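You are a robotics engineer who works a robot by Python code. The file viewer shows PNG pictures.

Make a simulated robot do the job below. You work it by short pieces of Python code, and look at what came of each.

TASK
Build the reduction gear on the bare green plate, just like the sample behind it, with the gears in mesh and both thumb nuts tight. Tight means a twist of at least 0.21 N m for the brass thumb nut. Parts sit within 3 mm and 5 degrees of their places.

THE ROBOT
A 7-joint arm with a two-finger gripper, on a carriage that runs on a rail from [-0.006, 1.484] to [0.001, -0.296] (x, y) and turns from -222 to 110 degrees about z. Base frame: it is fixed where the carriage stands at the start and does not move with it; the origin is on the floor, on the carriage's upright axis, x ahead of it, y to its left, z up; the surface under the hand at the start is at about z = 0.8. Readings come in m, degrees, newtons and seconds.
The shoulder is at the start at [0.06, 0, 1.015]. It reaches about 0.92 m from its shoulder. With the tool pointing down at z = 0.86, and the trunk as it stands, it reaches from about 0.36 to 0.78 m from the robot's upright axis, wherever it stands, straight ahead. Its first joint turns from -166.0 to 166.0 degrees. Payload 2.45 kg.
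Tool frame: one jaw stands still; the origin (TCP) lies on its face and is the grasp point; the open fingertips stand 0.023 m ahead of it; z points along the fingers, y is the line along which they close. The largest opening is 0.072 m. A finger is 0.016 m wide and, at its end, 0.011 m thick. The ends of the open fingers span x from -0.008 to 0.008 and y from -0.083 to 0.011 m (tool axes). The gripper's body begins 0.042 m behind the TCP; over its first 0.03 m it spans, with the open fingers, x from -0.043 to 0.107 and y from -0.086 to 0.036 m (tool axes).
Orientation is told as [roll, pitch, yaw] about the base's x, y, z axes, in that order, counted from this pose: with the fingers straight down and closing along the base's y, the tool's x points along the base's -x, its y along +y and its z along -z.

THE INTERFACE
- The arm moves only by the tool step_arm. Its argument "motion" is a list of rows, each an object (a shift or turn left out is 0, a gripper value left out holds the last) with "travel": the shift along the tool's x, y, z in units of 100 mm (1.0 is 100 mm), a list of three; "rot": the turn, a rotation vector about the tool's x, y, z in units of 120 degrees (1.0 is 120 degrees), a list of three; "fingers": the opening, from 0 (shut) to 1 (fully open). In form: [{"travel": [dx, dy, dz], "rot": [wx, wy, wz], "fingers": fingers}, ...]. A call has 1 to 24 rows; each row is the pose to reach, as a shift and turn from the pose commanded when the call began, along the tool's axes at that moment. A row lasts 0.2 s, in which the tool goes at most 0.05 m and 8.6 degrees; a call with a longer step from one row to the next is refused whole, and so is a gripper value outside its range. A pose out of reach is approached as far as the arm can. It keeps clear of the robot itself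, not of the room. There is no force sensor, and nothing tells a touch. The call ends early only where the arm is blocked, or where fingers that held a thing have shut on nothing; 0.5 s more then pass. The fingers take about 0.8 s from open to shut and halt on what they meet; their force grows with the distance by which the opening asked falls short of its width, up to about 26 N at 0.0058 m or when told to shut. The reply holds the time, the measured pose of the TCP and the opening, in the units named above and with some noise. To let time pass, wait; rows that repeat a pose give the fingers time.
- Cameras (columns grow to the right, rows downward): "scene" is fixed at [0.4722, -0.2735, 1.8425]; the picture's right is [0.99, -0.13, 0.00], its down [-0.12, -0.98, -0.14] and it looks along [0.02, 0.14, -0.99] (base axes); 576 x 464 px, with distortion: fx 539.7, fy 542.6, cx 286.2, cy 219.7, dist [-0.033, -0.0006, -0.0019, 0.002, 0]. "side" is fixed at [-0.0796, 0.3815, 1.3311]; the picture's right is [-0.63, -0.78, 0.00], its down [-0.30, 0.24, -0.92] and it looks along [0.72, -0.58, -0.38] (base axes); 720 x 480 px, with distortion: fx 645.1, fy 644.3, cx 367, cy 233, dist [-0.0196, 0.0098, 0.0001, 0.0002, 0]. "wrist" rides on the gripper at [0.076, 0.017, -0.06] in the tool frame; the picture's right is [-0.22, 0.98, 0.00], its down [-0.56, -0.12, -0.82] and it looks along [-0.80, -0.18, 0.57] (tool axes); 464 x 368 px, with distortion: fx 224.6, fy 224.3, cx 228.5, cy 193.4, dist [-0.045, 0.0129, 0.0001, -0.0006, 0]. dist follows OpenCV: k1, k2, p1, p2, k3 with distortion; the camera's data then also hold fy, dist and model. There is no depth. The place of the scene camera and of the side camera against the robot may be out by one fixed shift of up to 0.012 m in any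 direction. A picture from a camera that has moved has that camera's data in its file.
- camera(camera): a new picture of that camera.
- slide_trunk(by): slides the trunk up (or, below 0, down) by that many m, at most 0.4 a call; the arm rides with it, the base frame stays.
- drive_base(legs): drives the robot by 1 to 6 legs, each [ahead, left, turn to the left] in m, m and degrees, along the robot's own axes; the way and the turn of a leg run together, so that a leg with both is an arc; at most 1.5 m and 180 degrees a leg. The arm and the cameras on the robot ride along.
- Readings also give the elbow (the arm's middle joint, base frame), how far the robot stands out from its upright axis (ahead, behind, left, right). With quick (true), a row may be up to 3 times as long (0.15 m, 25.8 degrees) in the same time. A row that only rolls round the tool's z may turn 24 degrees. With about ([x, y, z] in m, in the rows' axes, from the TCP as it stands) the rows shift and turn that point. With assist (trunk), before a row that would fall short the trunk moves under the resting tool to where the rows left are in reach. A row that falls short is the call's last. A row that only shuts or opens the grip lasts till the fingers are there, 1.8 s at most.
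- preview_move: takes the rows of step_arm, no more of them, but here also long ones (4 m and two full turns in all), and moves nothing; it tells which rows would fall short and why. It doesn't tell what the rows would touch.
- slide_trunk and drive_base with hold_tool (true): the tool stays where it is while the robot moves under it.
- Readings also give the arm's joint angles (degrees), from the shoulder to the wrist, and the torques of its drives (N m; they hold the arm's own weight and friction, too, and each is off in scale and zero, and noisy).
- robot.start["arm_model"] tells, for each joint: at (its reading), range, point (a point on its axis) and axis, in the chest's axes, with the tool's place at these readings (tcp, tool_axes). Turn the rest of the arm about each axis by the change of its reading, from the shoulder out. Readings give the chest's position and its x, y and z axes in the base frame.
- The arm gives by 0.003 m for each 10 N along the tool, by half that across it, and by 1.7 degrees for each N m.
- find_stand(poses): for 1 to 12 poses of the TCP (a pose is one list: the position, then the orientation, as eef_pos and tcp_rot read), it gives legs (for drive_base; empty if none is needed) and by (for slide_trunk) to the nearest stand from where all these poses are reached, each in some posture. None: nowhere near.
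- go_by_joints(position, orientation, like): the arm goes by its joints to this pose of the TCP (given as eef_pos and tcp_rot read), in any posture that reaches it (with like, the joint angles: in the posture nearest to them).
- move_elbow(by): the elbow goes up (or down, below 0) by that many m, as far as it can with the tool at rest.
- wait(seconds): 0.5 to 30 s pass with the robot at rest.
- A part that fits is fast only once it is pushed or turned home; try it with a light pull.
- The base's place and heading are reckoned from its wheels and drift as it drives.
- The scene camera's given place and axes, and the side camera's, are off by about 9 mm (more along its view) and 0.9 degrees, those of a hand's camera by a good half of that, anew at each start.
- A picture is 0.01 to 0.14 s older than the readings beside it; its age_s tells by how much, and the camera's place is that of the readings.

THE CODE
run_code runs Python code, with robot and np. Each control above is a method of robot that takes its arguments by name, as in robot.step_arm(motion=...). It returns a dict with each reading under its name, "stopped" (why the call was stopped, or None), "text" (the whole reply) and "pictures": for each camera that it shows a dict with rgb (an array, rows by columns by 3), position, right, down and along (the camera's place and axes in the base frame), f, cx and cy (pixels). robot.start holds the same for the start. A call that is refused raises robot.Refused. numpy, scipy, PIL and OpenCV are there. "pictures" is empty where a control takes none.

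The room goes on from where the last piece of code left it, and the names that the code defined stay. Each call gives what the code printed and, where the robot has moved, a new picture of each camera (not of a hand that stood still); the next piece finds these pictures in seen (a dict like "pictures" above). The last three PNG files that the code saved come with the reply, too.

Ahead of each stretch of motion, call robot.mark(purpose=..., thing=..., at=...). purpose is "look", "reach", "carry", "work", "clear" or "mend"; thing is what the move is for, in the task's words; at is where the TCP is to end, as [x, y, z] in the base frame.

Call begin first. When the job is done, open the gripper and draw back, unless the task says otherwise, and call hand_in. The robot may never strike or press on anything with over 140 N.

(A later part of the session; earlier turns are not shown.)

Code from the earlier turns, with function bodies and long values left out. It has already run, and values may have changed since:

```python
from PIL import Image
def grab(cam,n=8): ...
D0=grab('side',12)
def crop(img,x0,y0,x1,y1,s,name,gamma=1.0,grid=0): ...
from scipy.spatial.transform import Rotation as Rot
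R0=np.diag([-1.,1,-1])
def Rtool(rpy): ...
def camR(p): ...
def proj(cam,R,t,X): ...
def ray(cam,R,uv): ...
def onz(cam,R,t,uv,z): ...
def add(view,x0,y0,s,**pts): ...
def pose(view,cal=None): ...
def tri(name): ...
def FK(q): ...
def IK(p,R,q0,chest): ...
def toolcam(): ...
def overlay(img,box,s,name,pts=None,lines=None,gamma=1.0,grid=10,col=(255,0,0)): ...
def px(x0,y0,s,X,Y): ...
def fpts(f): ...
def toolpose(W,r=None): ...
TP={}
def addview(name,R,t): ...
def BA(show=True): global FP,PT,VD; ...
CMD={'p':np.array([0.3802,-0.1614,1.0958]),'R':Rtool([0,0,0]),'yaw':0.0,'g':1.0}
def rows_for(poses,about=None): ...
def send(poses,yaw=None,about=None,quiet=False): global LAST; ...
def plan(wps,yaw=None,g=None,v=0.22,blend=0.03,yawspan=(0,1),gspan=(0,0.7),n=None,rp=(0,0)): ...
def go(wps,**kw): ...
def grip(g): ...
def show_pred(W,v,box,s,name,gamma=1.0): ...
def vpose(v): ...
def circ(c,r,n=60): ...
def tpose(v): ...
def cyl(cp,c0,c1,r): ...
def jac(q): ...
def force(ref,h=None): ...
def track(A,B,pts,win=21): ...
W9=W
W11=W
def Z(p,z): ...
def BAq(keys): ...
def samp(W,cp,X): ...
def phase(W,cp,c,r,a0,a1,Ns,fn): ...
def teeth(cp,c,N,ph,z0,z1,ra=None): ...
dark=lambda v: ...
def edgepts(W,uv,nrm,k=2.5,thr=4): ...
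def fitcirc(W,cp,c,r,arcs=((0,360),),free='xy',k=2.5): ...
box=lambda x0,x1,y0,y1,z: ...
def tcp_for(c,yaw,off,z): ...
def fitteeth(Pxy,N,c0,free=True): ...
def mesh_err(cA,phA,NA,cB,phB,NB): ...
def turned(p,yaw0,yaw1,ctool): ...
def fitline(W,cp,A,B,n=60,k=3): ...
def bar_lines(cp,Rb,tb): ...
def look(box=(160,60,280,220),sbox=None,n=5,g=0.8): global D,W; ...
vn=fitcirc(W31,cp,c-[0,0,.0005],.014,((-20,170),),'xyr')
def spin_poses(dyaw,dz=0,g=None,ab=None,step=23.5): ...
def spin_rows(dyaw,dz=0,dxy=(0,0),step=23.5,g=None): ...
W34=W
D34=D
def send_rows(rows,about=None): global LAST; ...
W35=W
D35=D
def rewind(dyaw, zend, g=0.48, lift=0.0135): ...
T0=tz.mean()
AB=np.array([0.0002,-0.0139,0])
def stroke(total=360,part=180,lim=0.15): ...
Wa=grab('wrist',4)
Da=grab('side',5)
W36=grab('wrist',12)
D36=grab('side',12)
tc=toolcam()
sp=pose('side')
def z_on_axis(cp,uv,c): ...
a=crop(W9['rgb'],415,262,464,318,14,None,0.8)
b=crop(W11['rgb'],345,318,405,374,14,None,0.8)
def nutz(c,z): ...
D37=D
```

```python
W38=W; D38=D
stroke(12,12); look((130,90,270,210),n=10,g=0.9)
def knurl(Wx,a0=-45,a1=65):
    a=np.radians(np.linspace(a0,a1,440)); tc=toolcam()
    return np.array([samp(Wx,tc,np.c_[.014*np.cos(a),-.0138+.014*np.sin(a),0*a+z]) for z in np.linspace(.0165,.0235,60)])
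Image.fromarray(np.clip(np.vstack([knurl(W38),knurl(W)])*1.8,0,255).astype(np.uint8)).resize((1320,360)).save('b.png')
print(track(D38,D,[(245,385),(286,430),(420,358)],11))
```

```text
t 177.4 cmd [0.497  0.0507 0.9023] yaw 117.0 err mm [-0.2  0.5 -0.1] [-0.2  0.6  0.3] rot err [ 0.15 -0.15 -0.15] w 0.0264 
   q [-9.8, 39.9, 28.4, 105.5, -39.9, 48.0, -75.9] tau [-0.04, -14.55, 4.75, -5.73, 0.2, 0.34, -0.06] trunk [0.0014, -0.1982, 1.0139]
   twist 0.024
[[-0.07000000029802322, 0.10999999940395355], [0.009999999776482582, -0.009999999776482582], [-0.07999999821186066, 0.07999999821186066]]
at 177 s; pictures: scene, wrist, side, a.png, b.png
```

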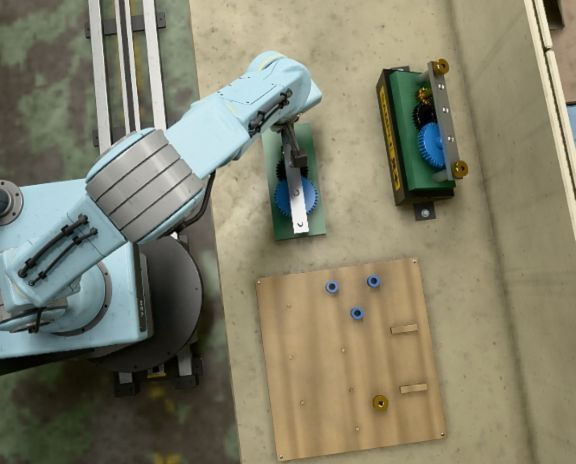

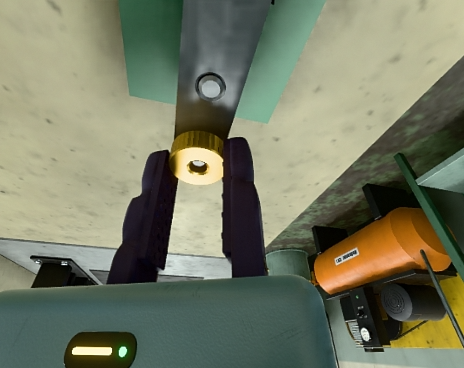

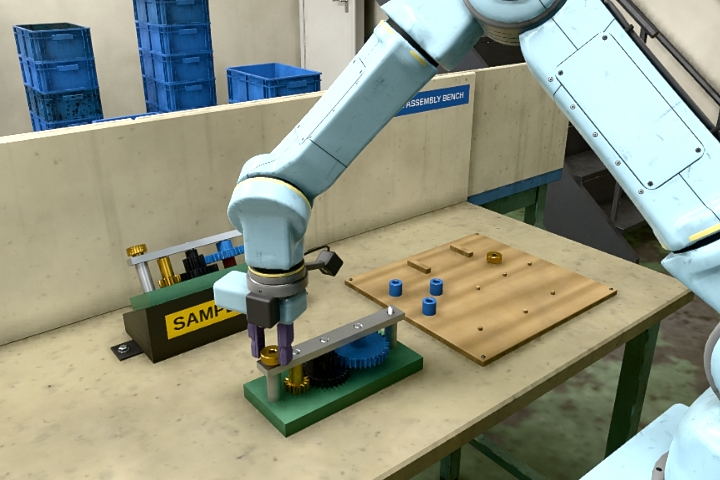

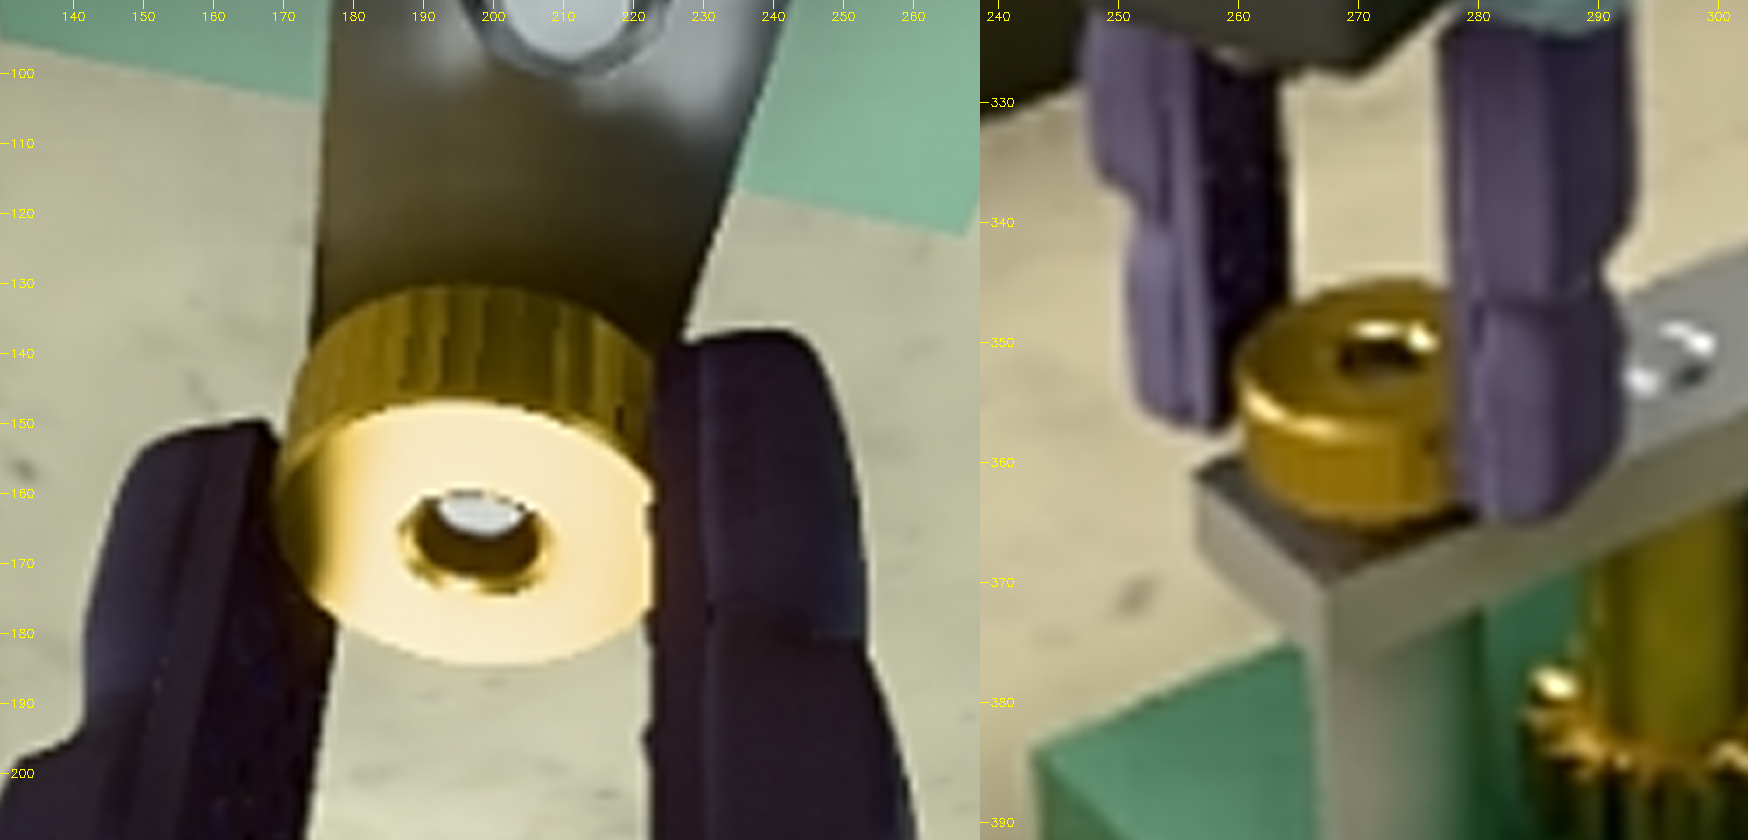

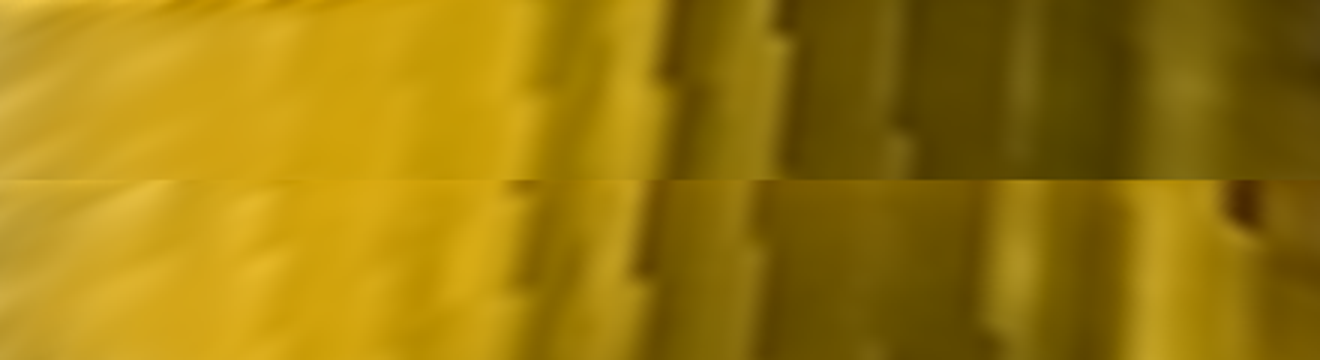

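```python
KN=[knurl(W38),knurl(W)]; WS=[W38,W]
for i in range(4):
    r=send_rows(spin_rows(-4,0,step=2),AB); print('   twist',round(r['joint torques'][6]-T0,3))
    Wx=grab('wrist',6); KN.append(knurl(Wx)); WS.append(Wx)
    if r['joint torques'][6]-T0>0.38: break
Image.fromarray(np.clip(np.vstack(KN)*1.8,0,255).astype(np.uint8)).resize((1320,150*len(KN))).save('b.png')
Image.fromarray(np.hstack([crop(w['rgb'],165,125,230,190,5,None,0.8) for w in WS])).save('a.png')
```

```text
t 178.2 cmd [0.4966 0.0515 0.9023] yaw 113.0 err mm [0.5 0.5 0.5] [ 0.3  1.8 -0.1] rot err [-0.2  -0.32  0.24] w 0.0264 
   q [-10.8, 39.7, 27.3, 105.4, -39.4, 48.0, -72.6] tau [0.24, -14.55, 4.41, -6.3, 0.07, 0.21, 0.2] trunk [0.0013, -0.1982, 1.0139]
   twist 0.284
t 178.9 cmd [0.4963 0.0525 0.9023] yaw 109.0 err mm [-0.4  1.4 -0.2] [0.7 1.2 0.2] rot err [-0.03 -0.05  0.43] w 0.0264 
   q [-11.3, 39.6, 26.6, 105.3, -38.3, 47.9, -69.6] tau [0.71, -14.16, 4.16, -6.13, 0.46, 0.41, 0.42] trunk [0.0014, -0.1982, 1.0139]
   twist 0.504
at 179 s; pictures: scene, wrist, side, b.png, a.png
```

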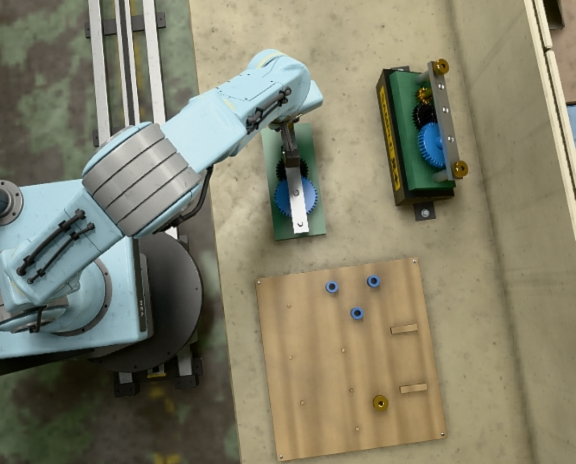

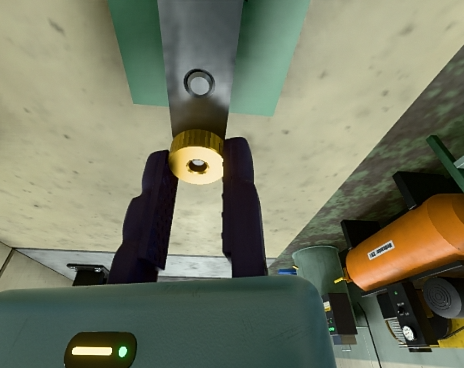

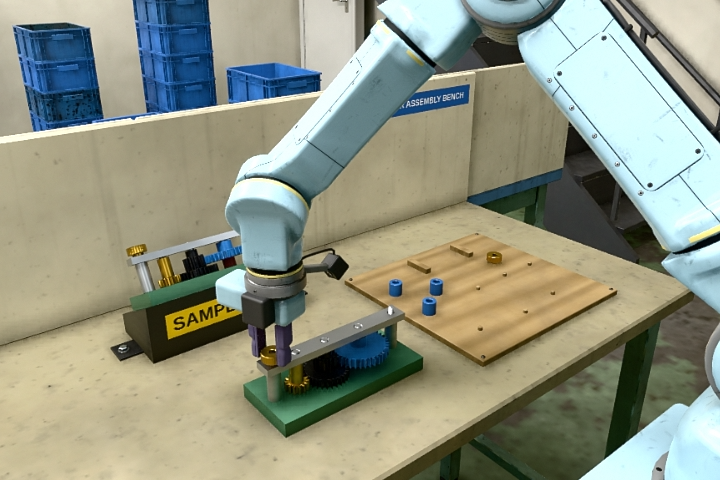

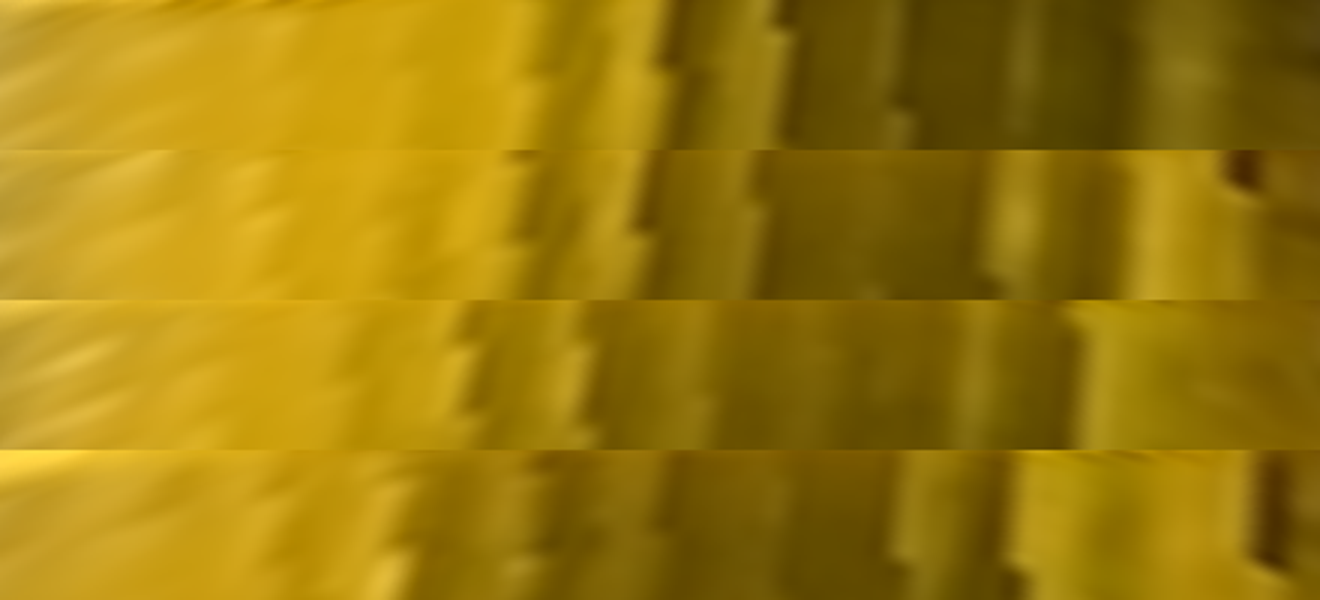

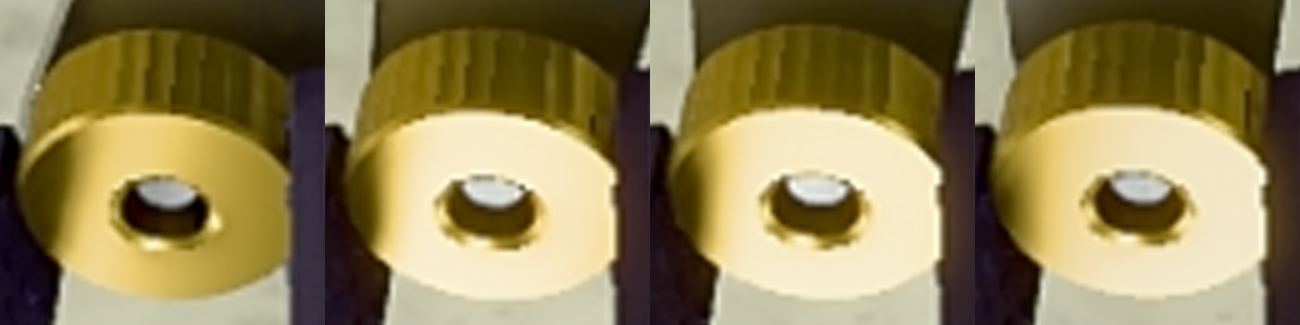

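```python
print('support end',onz(*pose('scene'),[px(250,250,5,750,683),px(250,250,5,753,716)],.819))
robot.mark(purpose="clear",thing="first brass thumb nut",at=Z(CMD['p'],0.95).tolist())
grip(0.5)
p=CMD['p']+CMD['R']@[0,0.002,-0.004]
h=tcp_for(PT['nut2'],92,0.0175,0.862)-[0,0.0004,0]
robot.mark(purpose="reach",thing="second brass thumb nut",at=tcp_for(PT['nut2'],92,0.014,0.838).tolist())
go([p,Z(p,0.95),Z(h,0.925),h],v=0.23,blend=[0.002,0.02,0.035],yaw=92,yawspan=(0.15,0.85))
look((130,70,270,190),n=8,g=0.9); W40=W; addview('w40',LAST['mR'],LAST['mt']); D40=D
cp=pose('w40'); R,t=TP['w40']
v=fitcirc(W40,cp,Z(PT['nut2'],.8236),vn[3],((-20,170),),'xy',k=4); print(R.T@(v[:3]-t))
show_pred(W40,'w40',(0,0,464,280),3,'b.png',0.8)
crop(D40['rgb'],240,290,425,440,6,'c.png',0.8,10)
```

```text
support end [[ 0.6571 -0.4532  0.819 ]
 [ 0.6564 -0.4652  0.819 ]]
t 179.4 cmd [0.4963 0.0525 0.9023] err mm [ 1.  -1.1  0.7] [ 1.2  0.4 -0.5] rot err [-0.08 -0.04  0.03] w 0.0363 
   q [-11.3, 39.5, 26.5, 105.4, -38.2, 47.8, -69.2] tau [-0.1, -14.99, 4.63, -6.56, 0.07, -0.25, -0.05] trunk [0.0014, -0.1983, 1.0139]
t 183.7 cmd [ 0.5987 -0.4778  0.862 ] err mm [-0.6  0.6  0.2] [ 1.4 -0.2 -0.7] rot err [-0.25  0.29 -0.02] w 0.0363 
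   q [39.4, 53.4, 21.1, 81.1, -38.2, 58.1, -118.8] tau [0.03, -18.58, 4.89, -7.02, 0.02, -0.32, -0.02] trunk [-0.0002, -0.1983, 1.0143]
  circle [0.61654, -0.47724, 0.8236, 0.01423] n 60 / 64 med 0.13
[ 0.0001 -0.0176  0.0381]
{'b1': [542.0, 779.0], 'b2': [488.0, 723.0], 'b3': [411.0, 645.0], 'b4': [316.0, 547.0], 'b5': [207.0, 435.0], 'black': [729.0, 725.0], 'blue': [1105.0, 771.0], 'cFM': [856.0, 828.0], 'cNM': [1039.0, 814.0], 'dNM': [1029.0, 781.0], 'nut1': [1035.0, 485.0], 'nut2': [585.0, 409.0], 'p1': [865.0, 620.0], 'p2': [851.0, 444.0], 'p3': [1365.0, 337.0], 'p4': [854.0, 66.0], 'red': [1205.0, 638.0], 'sFP': [540.0, 791.0], 'sNP': [1168.0, 743.0]}
at 184 s; pictures: scene, wrist, side, a.png, b.png, c.png
```

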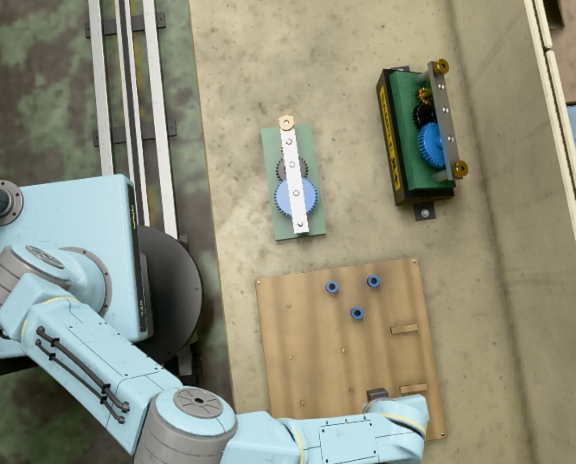

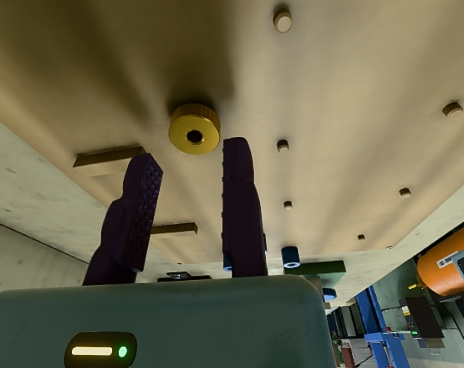

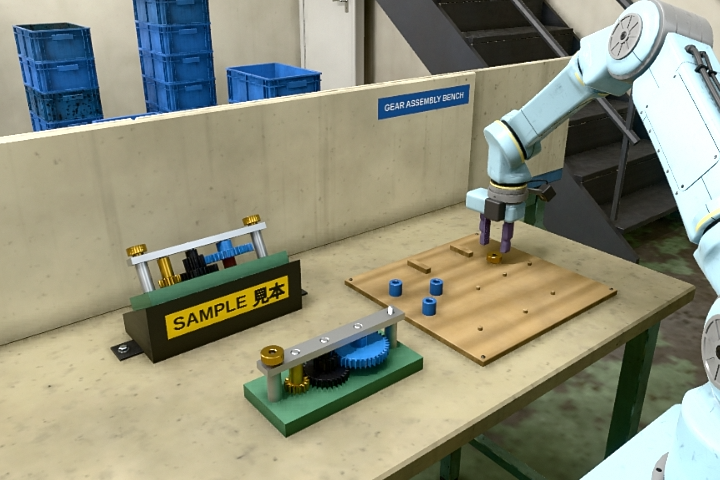

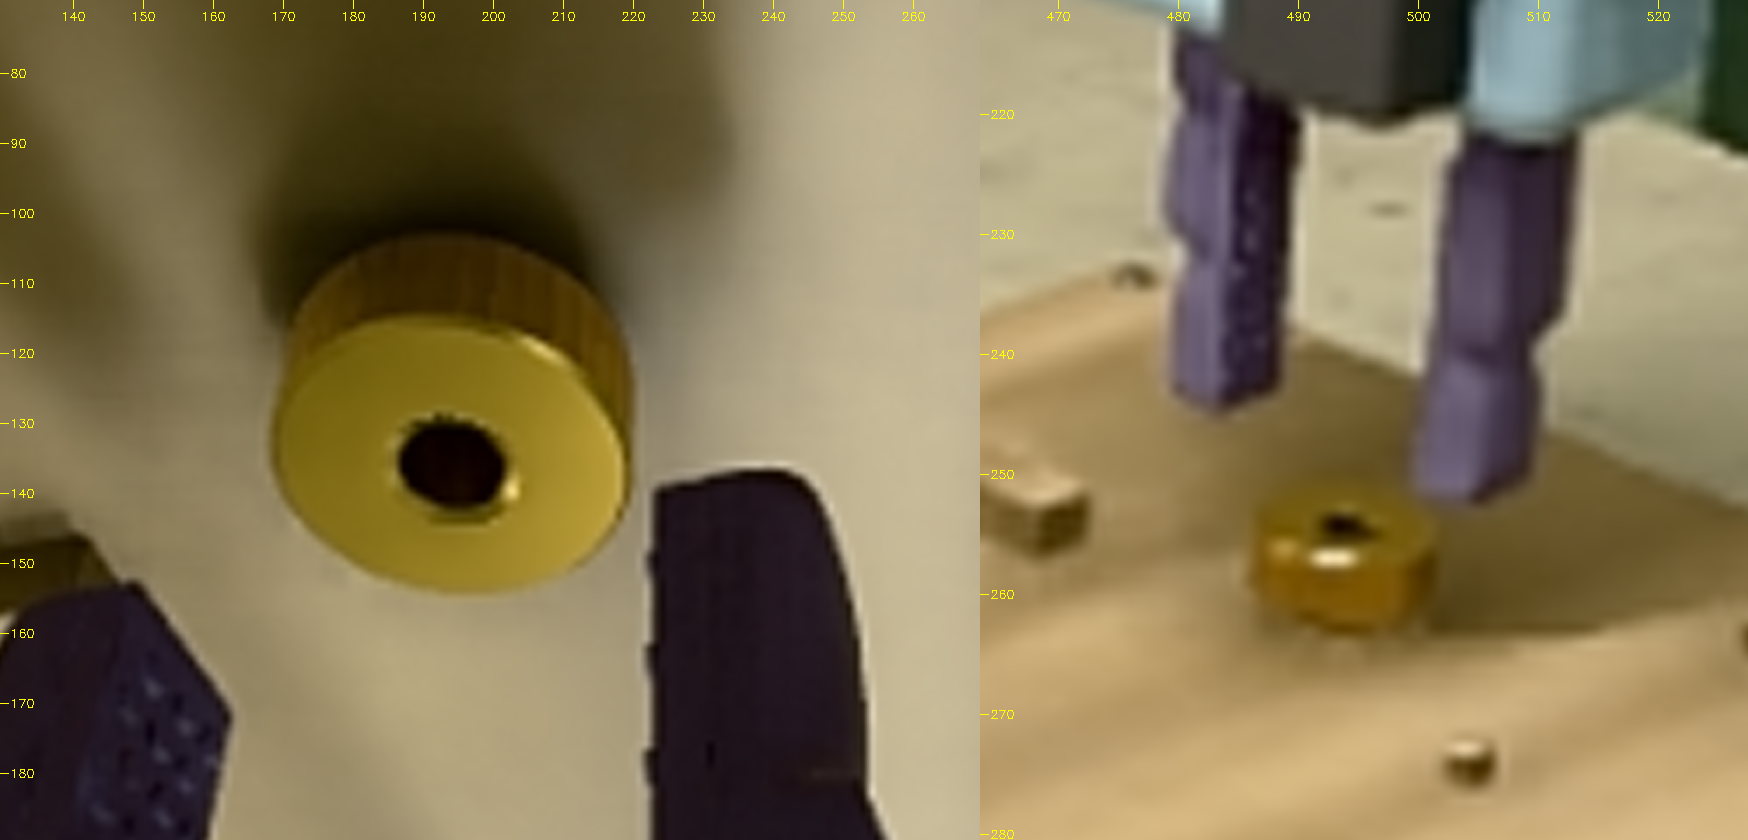

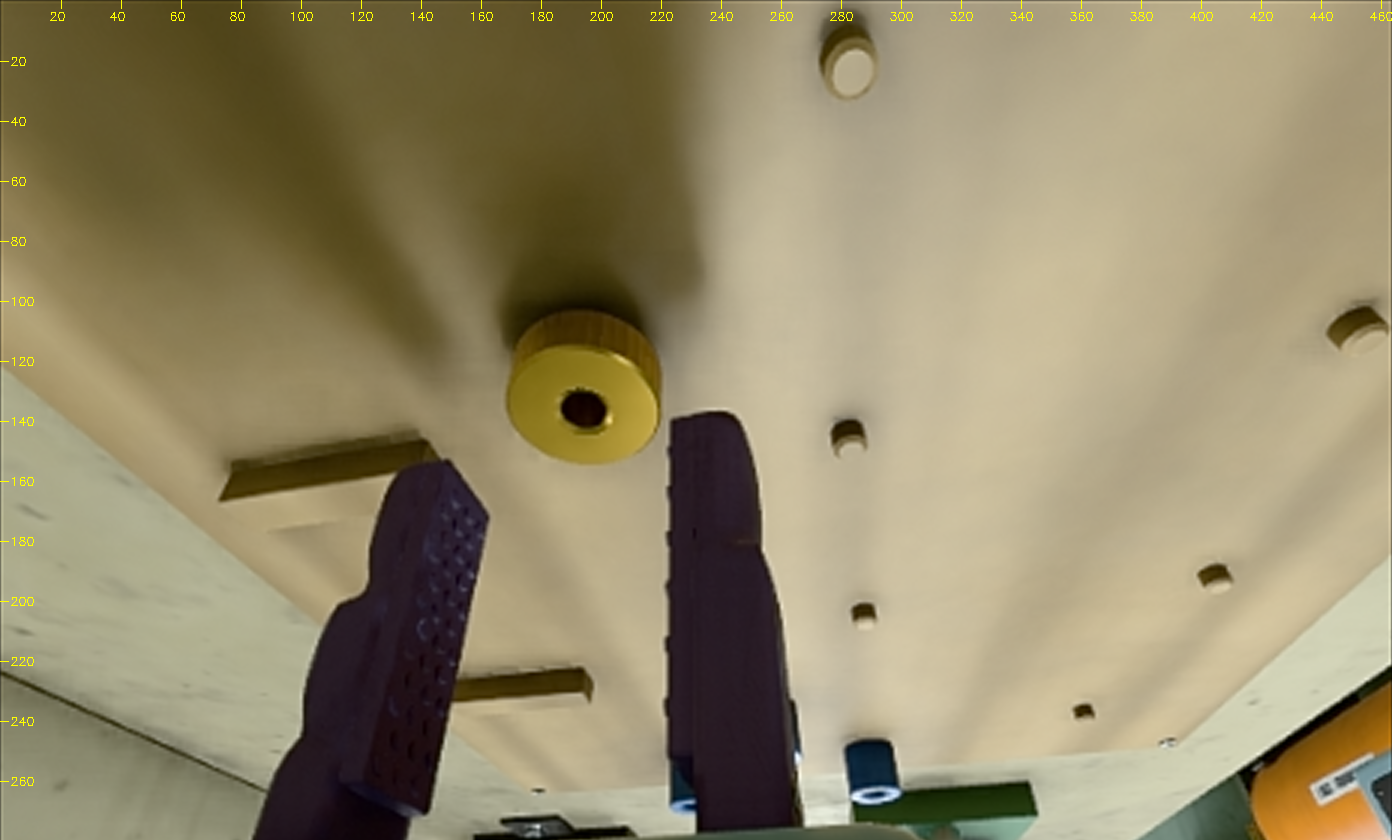

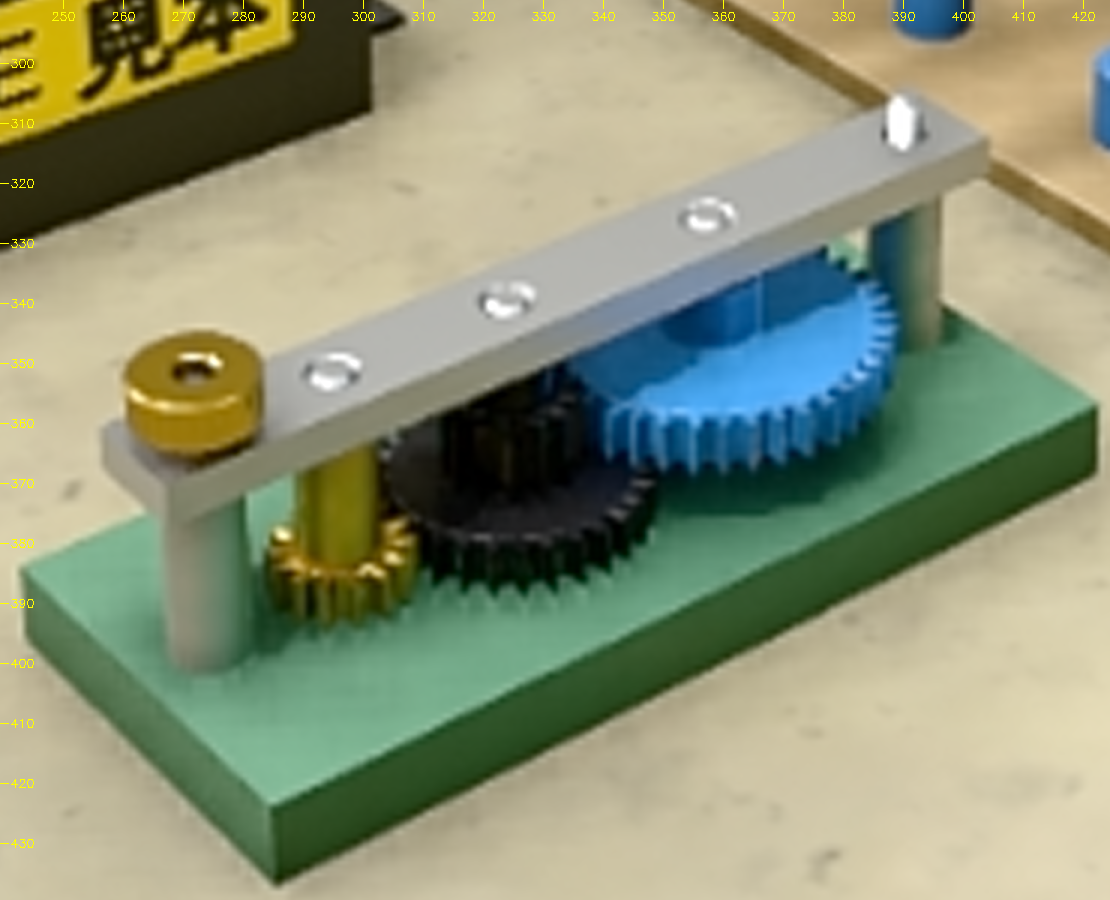

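```python
p0=CMD['p'].copy(); Rc=CMD['R']
go([p0+Rc@[0.0001,-0.0018,0.012],p0+Rc@[0.0001,-0.0035,0.0238]],v=0.05,blend=0.006); REF=LAST
grip(0); force(REF); assert 0.024<LAST['gripper_width']<0.029
cB=(PT['tB']+PT['shB'])/2
h=tcp_for(cB,175,0.0138,0.9345)+[-0.0005,-0.0002,0]
robot.mark(purpose="carry",thing="second brass thumb nut",at=Z(h,0.907).tolist())
go([Z(CMD['p'],0.95),Z(h,0.952),h],v=0.22,blend=[0.05,0.009],yaw=175,yawspan=(0.12,0.93))
look((130,70,270,190),n=8,g=0.9); W41=W; addview('w41',LAST['mR'],LAST['mt']); D41=D
show_pred(W41,'w41',(0,0,464,280),3,'b.png',0.9)
```

```text
t 184.8 cmd [ 0.6022 -0.4777  0.8382] err mm [0.5 0.9 0.6] [1.1 0.2 0.4] rot err [-0.29  0.28  0.01] w 0.0363 
   q [38.8, 55.9, 20.6, 80.4, -38.4, 56.1, -117.7] tau [0.37, -18.6, 4.76, -7.42, -0.01, -0.35, -0.03] trunk [-0.0003, -0.1983, 1.0143]
t 185.6 cmd [ 0.6022 -0.4777  0.8382] err mm [0.5 0.9 0.6] [1.2 0.3 0.5] rot err [-0.29  0.21  0.01] w 0.0262 
   q [38.8, 55.9, 20.6, 80.4, -38.4, 56.0, -117.7] tau [0.15, -18.57, 5.15, -6.89, 0.05, -0.24, -0.1] trunk [-0.0003, -0.1983, 1.0143]
   F on tool [ 0.6 -0.9 -0.1] dtau [-0.22  0.03  0.39  0.53  0.06  0.11 -0.07]
t 189.6 cmd [ 0.5087 -0.1466  0.9345] err mm [-0.8 -0.7  1.2] [ 1.1  0.6 -1. ] rot err [-0.11 -0.03 -0.22] w 0.0262 
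   q [25.1, 35.1, 43.0, 115.0, -48.2, 50.6, -149.0] tau [-0.01, -12.37, 6.79, -5.89, 0.09, -0.24, -0.16] trunk [-0.0003, -0.1983, 1.0143]
{'H1': [160.0, 364.0], 'H2': [270.0, 323.0], 'H3': [426.0, 266.0], 'S1': [69.0, 498.0], 'S2': [193.0, 461.0], 'S3': [372.0, 404.0], 'blue': [1274.0, 205.0], 'cNM': [742.0, 338.0], 'cNP': [182.0, 499.0], 'dNM': [740.0, 301.0], 'dNP': [202.0, 464.0], 'g1': [69.0, 496.0], 'g2': [193.0, 457.0], 'sNP': [997.0, 365.0], 'shA': [11.0, 492.0], 'shB': [616.0, 296.0], 'tB': [609.0, 360.0]}
at 190 s; pictures: scene, wrist, side, a.png, b.png
```

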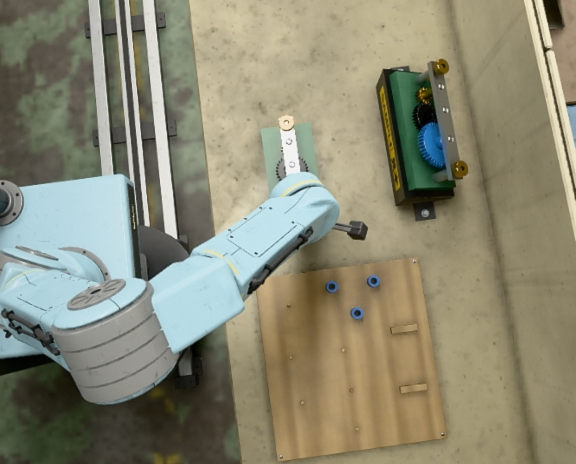

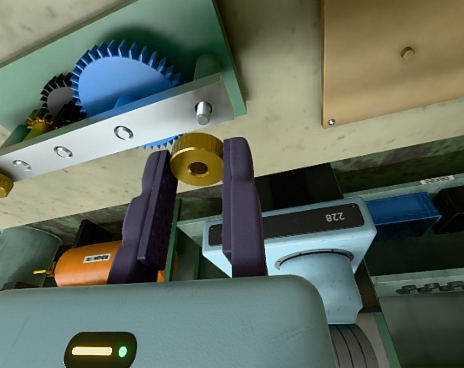

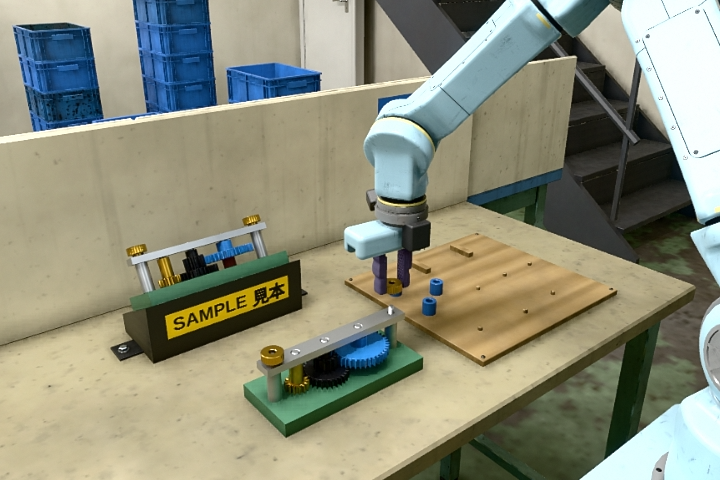

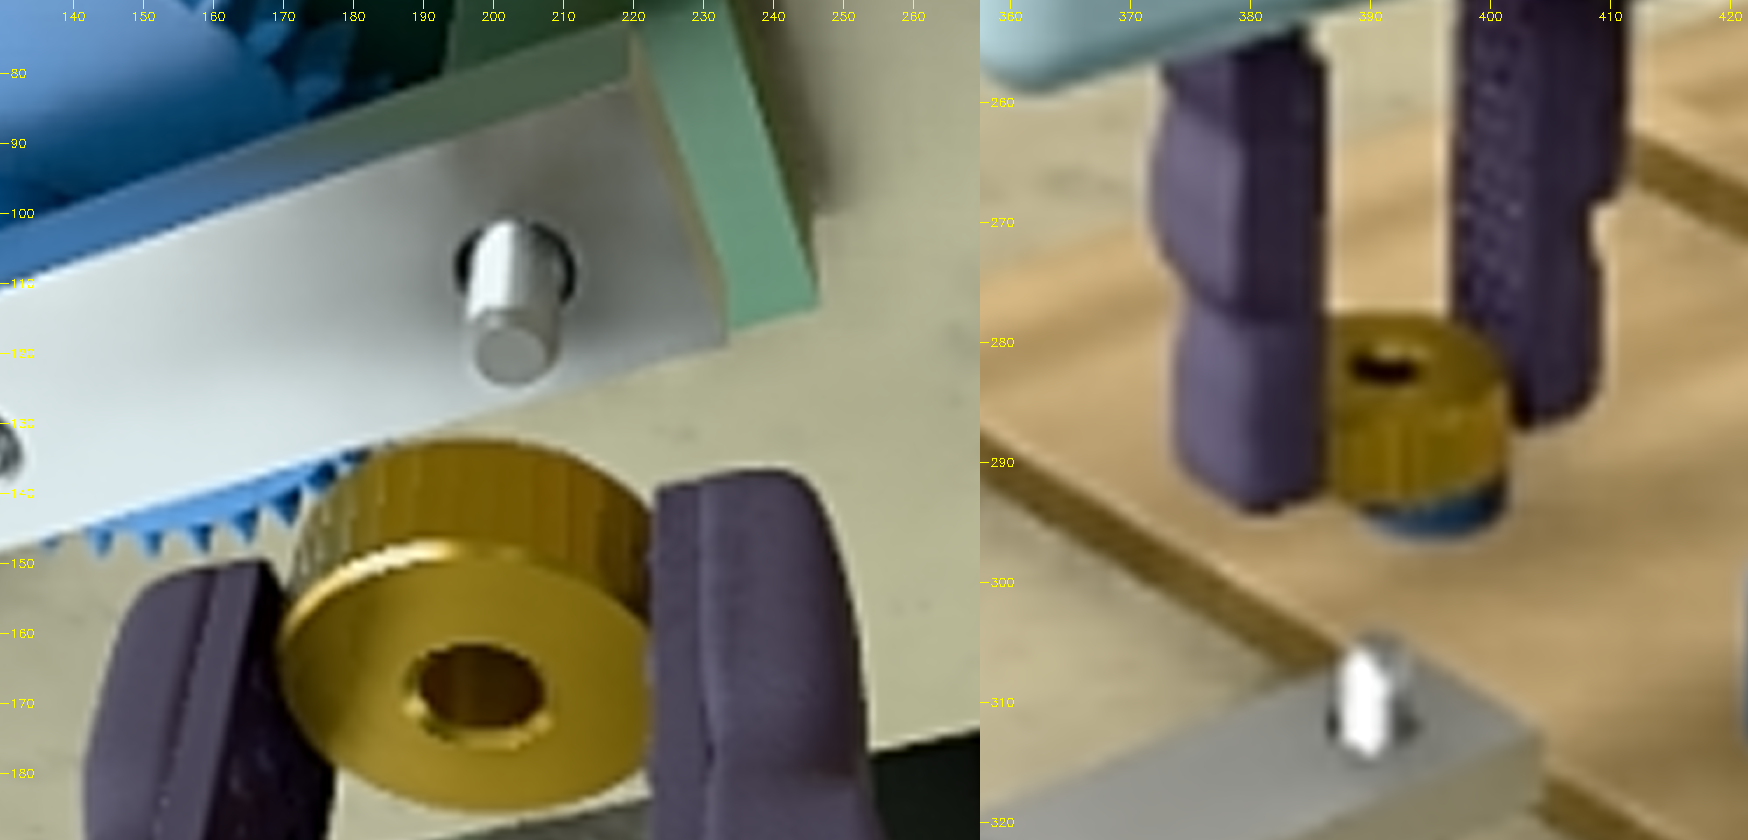

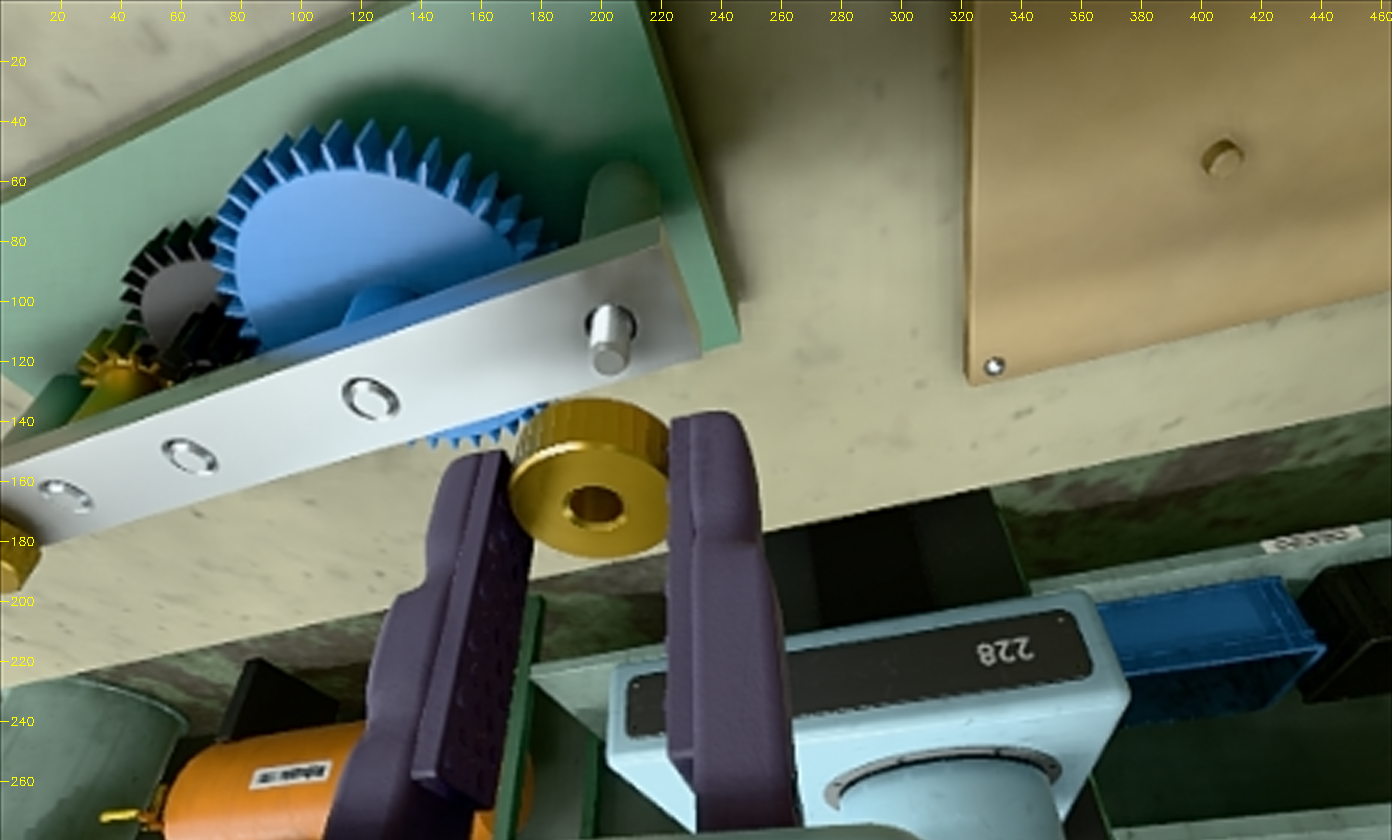

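```python
add('w41',130,70,7,tB=(510,354)); add('w41',0,0,3,g1=(66,497),g2=(190,458),cNM=(740,342),sNP=(994,366))
BAq(['tB','shB'])
R,t=tpose('w41'); tc=toolcam(); print('t-cmd',t-CMD['p'],Rot.from_matrix(R@R0.T).as_euler('xyz',True))
n1=fitcirc(W41,tc,[0,-.014,.0143],vn[3],((140,280),),'xy'); n2=fitcirc(W41,tc,[0,-.014,.0235],vn[3],((-50,70),),'xy')
NC=(n1[:3]+n2[:3])/2; print('stud in tool',R.T@(PT['tB']-t),'move',PT['tB']-(t+R@Z(NC,.028)))
for d in(-380,-395): print(d,robot.preview_move(motion=spin_rows(d,-0.03),about=AB.tolist())['text'])
```

```text
scene rms 0.21 {'mBox': [-0.1, -0.7], 'mPl2': [-0.6, 0.3]} 
w1 rms 0.22 {'p2': [-0.1, 0.7]} [ 0.0002  0.0001 -0.0003 -0.0006  0.0003 -0.0004]
w24 rms 0.28 {'cFM': [-0.7, 0.2], 'sFP': [0.8, -0.1]} [ 0.0009 -0.0002  0.0005  0.0002 -0.0003  0.0007]
w41 rms 0.21 {} [ 0.0001 -0.0004 -0.0003 -0.0007 -0.0002  0.0012]
{'scene': array([-0.0003, -0.0104, -0.0135,  0.0041, -0.0041,  0.0042]), 'wrist': array([ 0.0013, -0.0033,  0.0005, -0.0101,  0.0003,  0.0064]), 'side': array([-0.0041,  0.0035,  0.0077, -0.011 ,  0.0013, -0.0045])} [0.0001 0.0004 0.0003 0.0006 0.0007 0.0006]
shB [ 0.5104 -0.1336  0.8626] [0.0002 0.0002 0.0005]
tB [ 0.5105 -0.1334  0.8837] [0.0002 0.0002 0.0005]

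t-cmd [ 0.0002 -0.0005 -0.0002] [  0.1434   0.0497 174.8431]
  circle [-0.0006, -0.01319, 0.0143, 0.01423] n 41 / 47 med 0.2
  circle [0.00016, -0.01346, 0.0235, 0.01423] n 37 / 40 med 0.17
stud in tool [ 0.0003 -0.0138  0.0505] move [ 0.0005  0.0004 -0.0225]
-380 every row is in reach
-395 every row is in reach
at 190 s; pictures: scene, wrist, side
```

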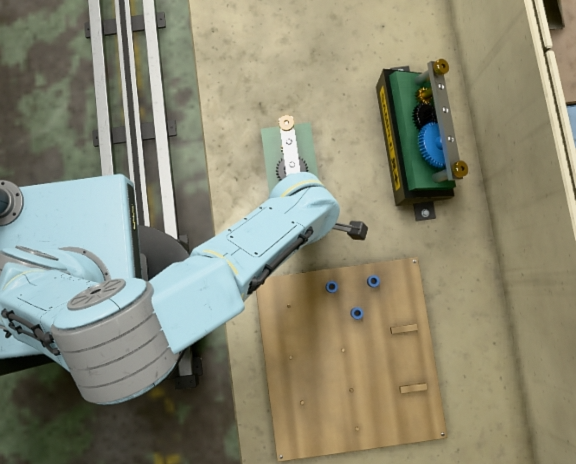

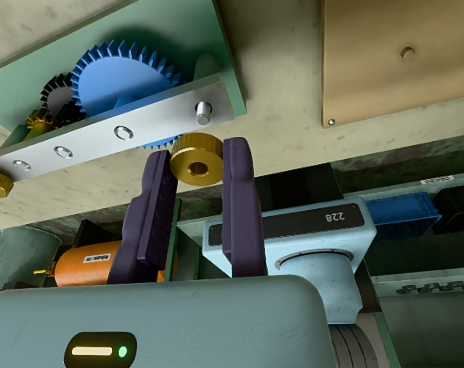

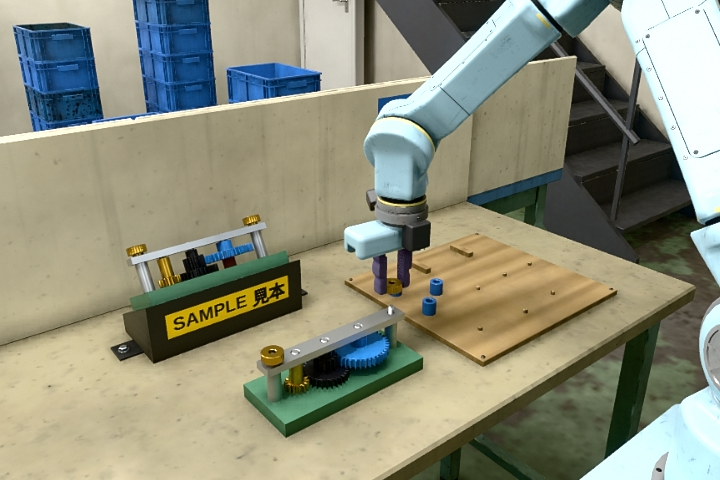

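```python
REF=LAST; AB=np.array([0,-0.0138,0])
h=CMD['p']+[0.0006,0.0,0]
go([Z(h,0.922),Z(h,0.9058)],v=0.03,blend=0.004); F=force(REF)
look((130,90,270,210),n=8,g=0.9); W42=W; D42=D; nutz(cB,.8934)
if LAST['mt'][2]<0.909 and F[2]<7:
    robot.mark(purpose="work",thing="second brass thumb nut",at=Z(h,0.902).tolist())
    ok=stroke(380,190,0.2)
    look((130,90,270,210),n=8,g=0.9); W43=W; D43=D; nutz(cB,.8921); print(track(D42,D43,[(391,301)],9))
```

```text
t 191.2 cmd [ 0.5093 -0.1466  0.9058] err mm [0.5 0.3 1.6] [ 0.7 -0.3  0.8] rot err [-0.09 -0.15 -0.22] w 0.0262 
   q [23.2, 37.7, 40.4, 115.9, -50.3, 46.7, -145.3] tau [-0.08, -10.97, 5.35, -4.65, 0.08, -0.01, -0.17] trunk [-0.0005, -0.1983, 1.0144]
   F on tool [1.1 1.2 4. ] dtau [-0.07  1.4  -1.44  1.24 -0.01  0.23 -0.01]
  circle [0.51045, -0.13343, 0.89372, 0.0137] n 33 / 37 med 0.13
  circle [0.51045, -0.13343, 0.88317, 0.014] n 34 / 34 med 0.15
t 196.2 cmd [ 0.5141 -0.1195  0.9051] yaw -15.0 err mm [-0.3 -1.5  1. ] [ 0.5 -1.9  1.8] rot err [-0.12  0.04  0.01] w 0.0262 
   q [-14.6, 32.3, -6.3, 114.2, -4.4, 39.1, 9.5] tau [-1.12, -11.9, 1.58, -5.65, 0.45, 0.29, 0.03] trunk [-0.0004, -0.1985, 1.0143]
   twist 0.114
t 201.1 cmd [ 0.5047 -0.1453  0.9045] yaw -205.0 err mm [ 0.9 -0.6  2.3] [ 0.4 -0.1  1. ] rot err [ 0.23 -0.03  0.08] w 0.0262 
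   q [-48.0, 46.4, -58.8, 116.8, 38.8, 58.3, 146.8] tau [-0.68, -12.05, -6.52, -5.26, 0.69, 0.33, -0.01] trunk [-0.0005, -0.1984, 1.0147]
   twist 0.074
  circle [0.51045, -0.13343, 0.89227, 0.0137] n 36 / 37 med 0.1
  circle [0.51045, -0.13343, 0.882, 0.014] n 34 / 34 med 0.07
[[-3.2100000381469727, 0.4300000071525574]]
at 201 s; pictures: scene, wrist, side, a.png
```

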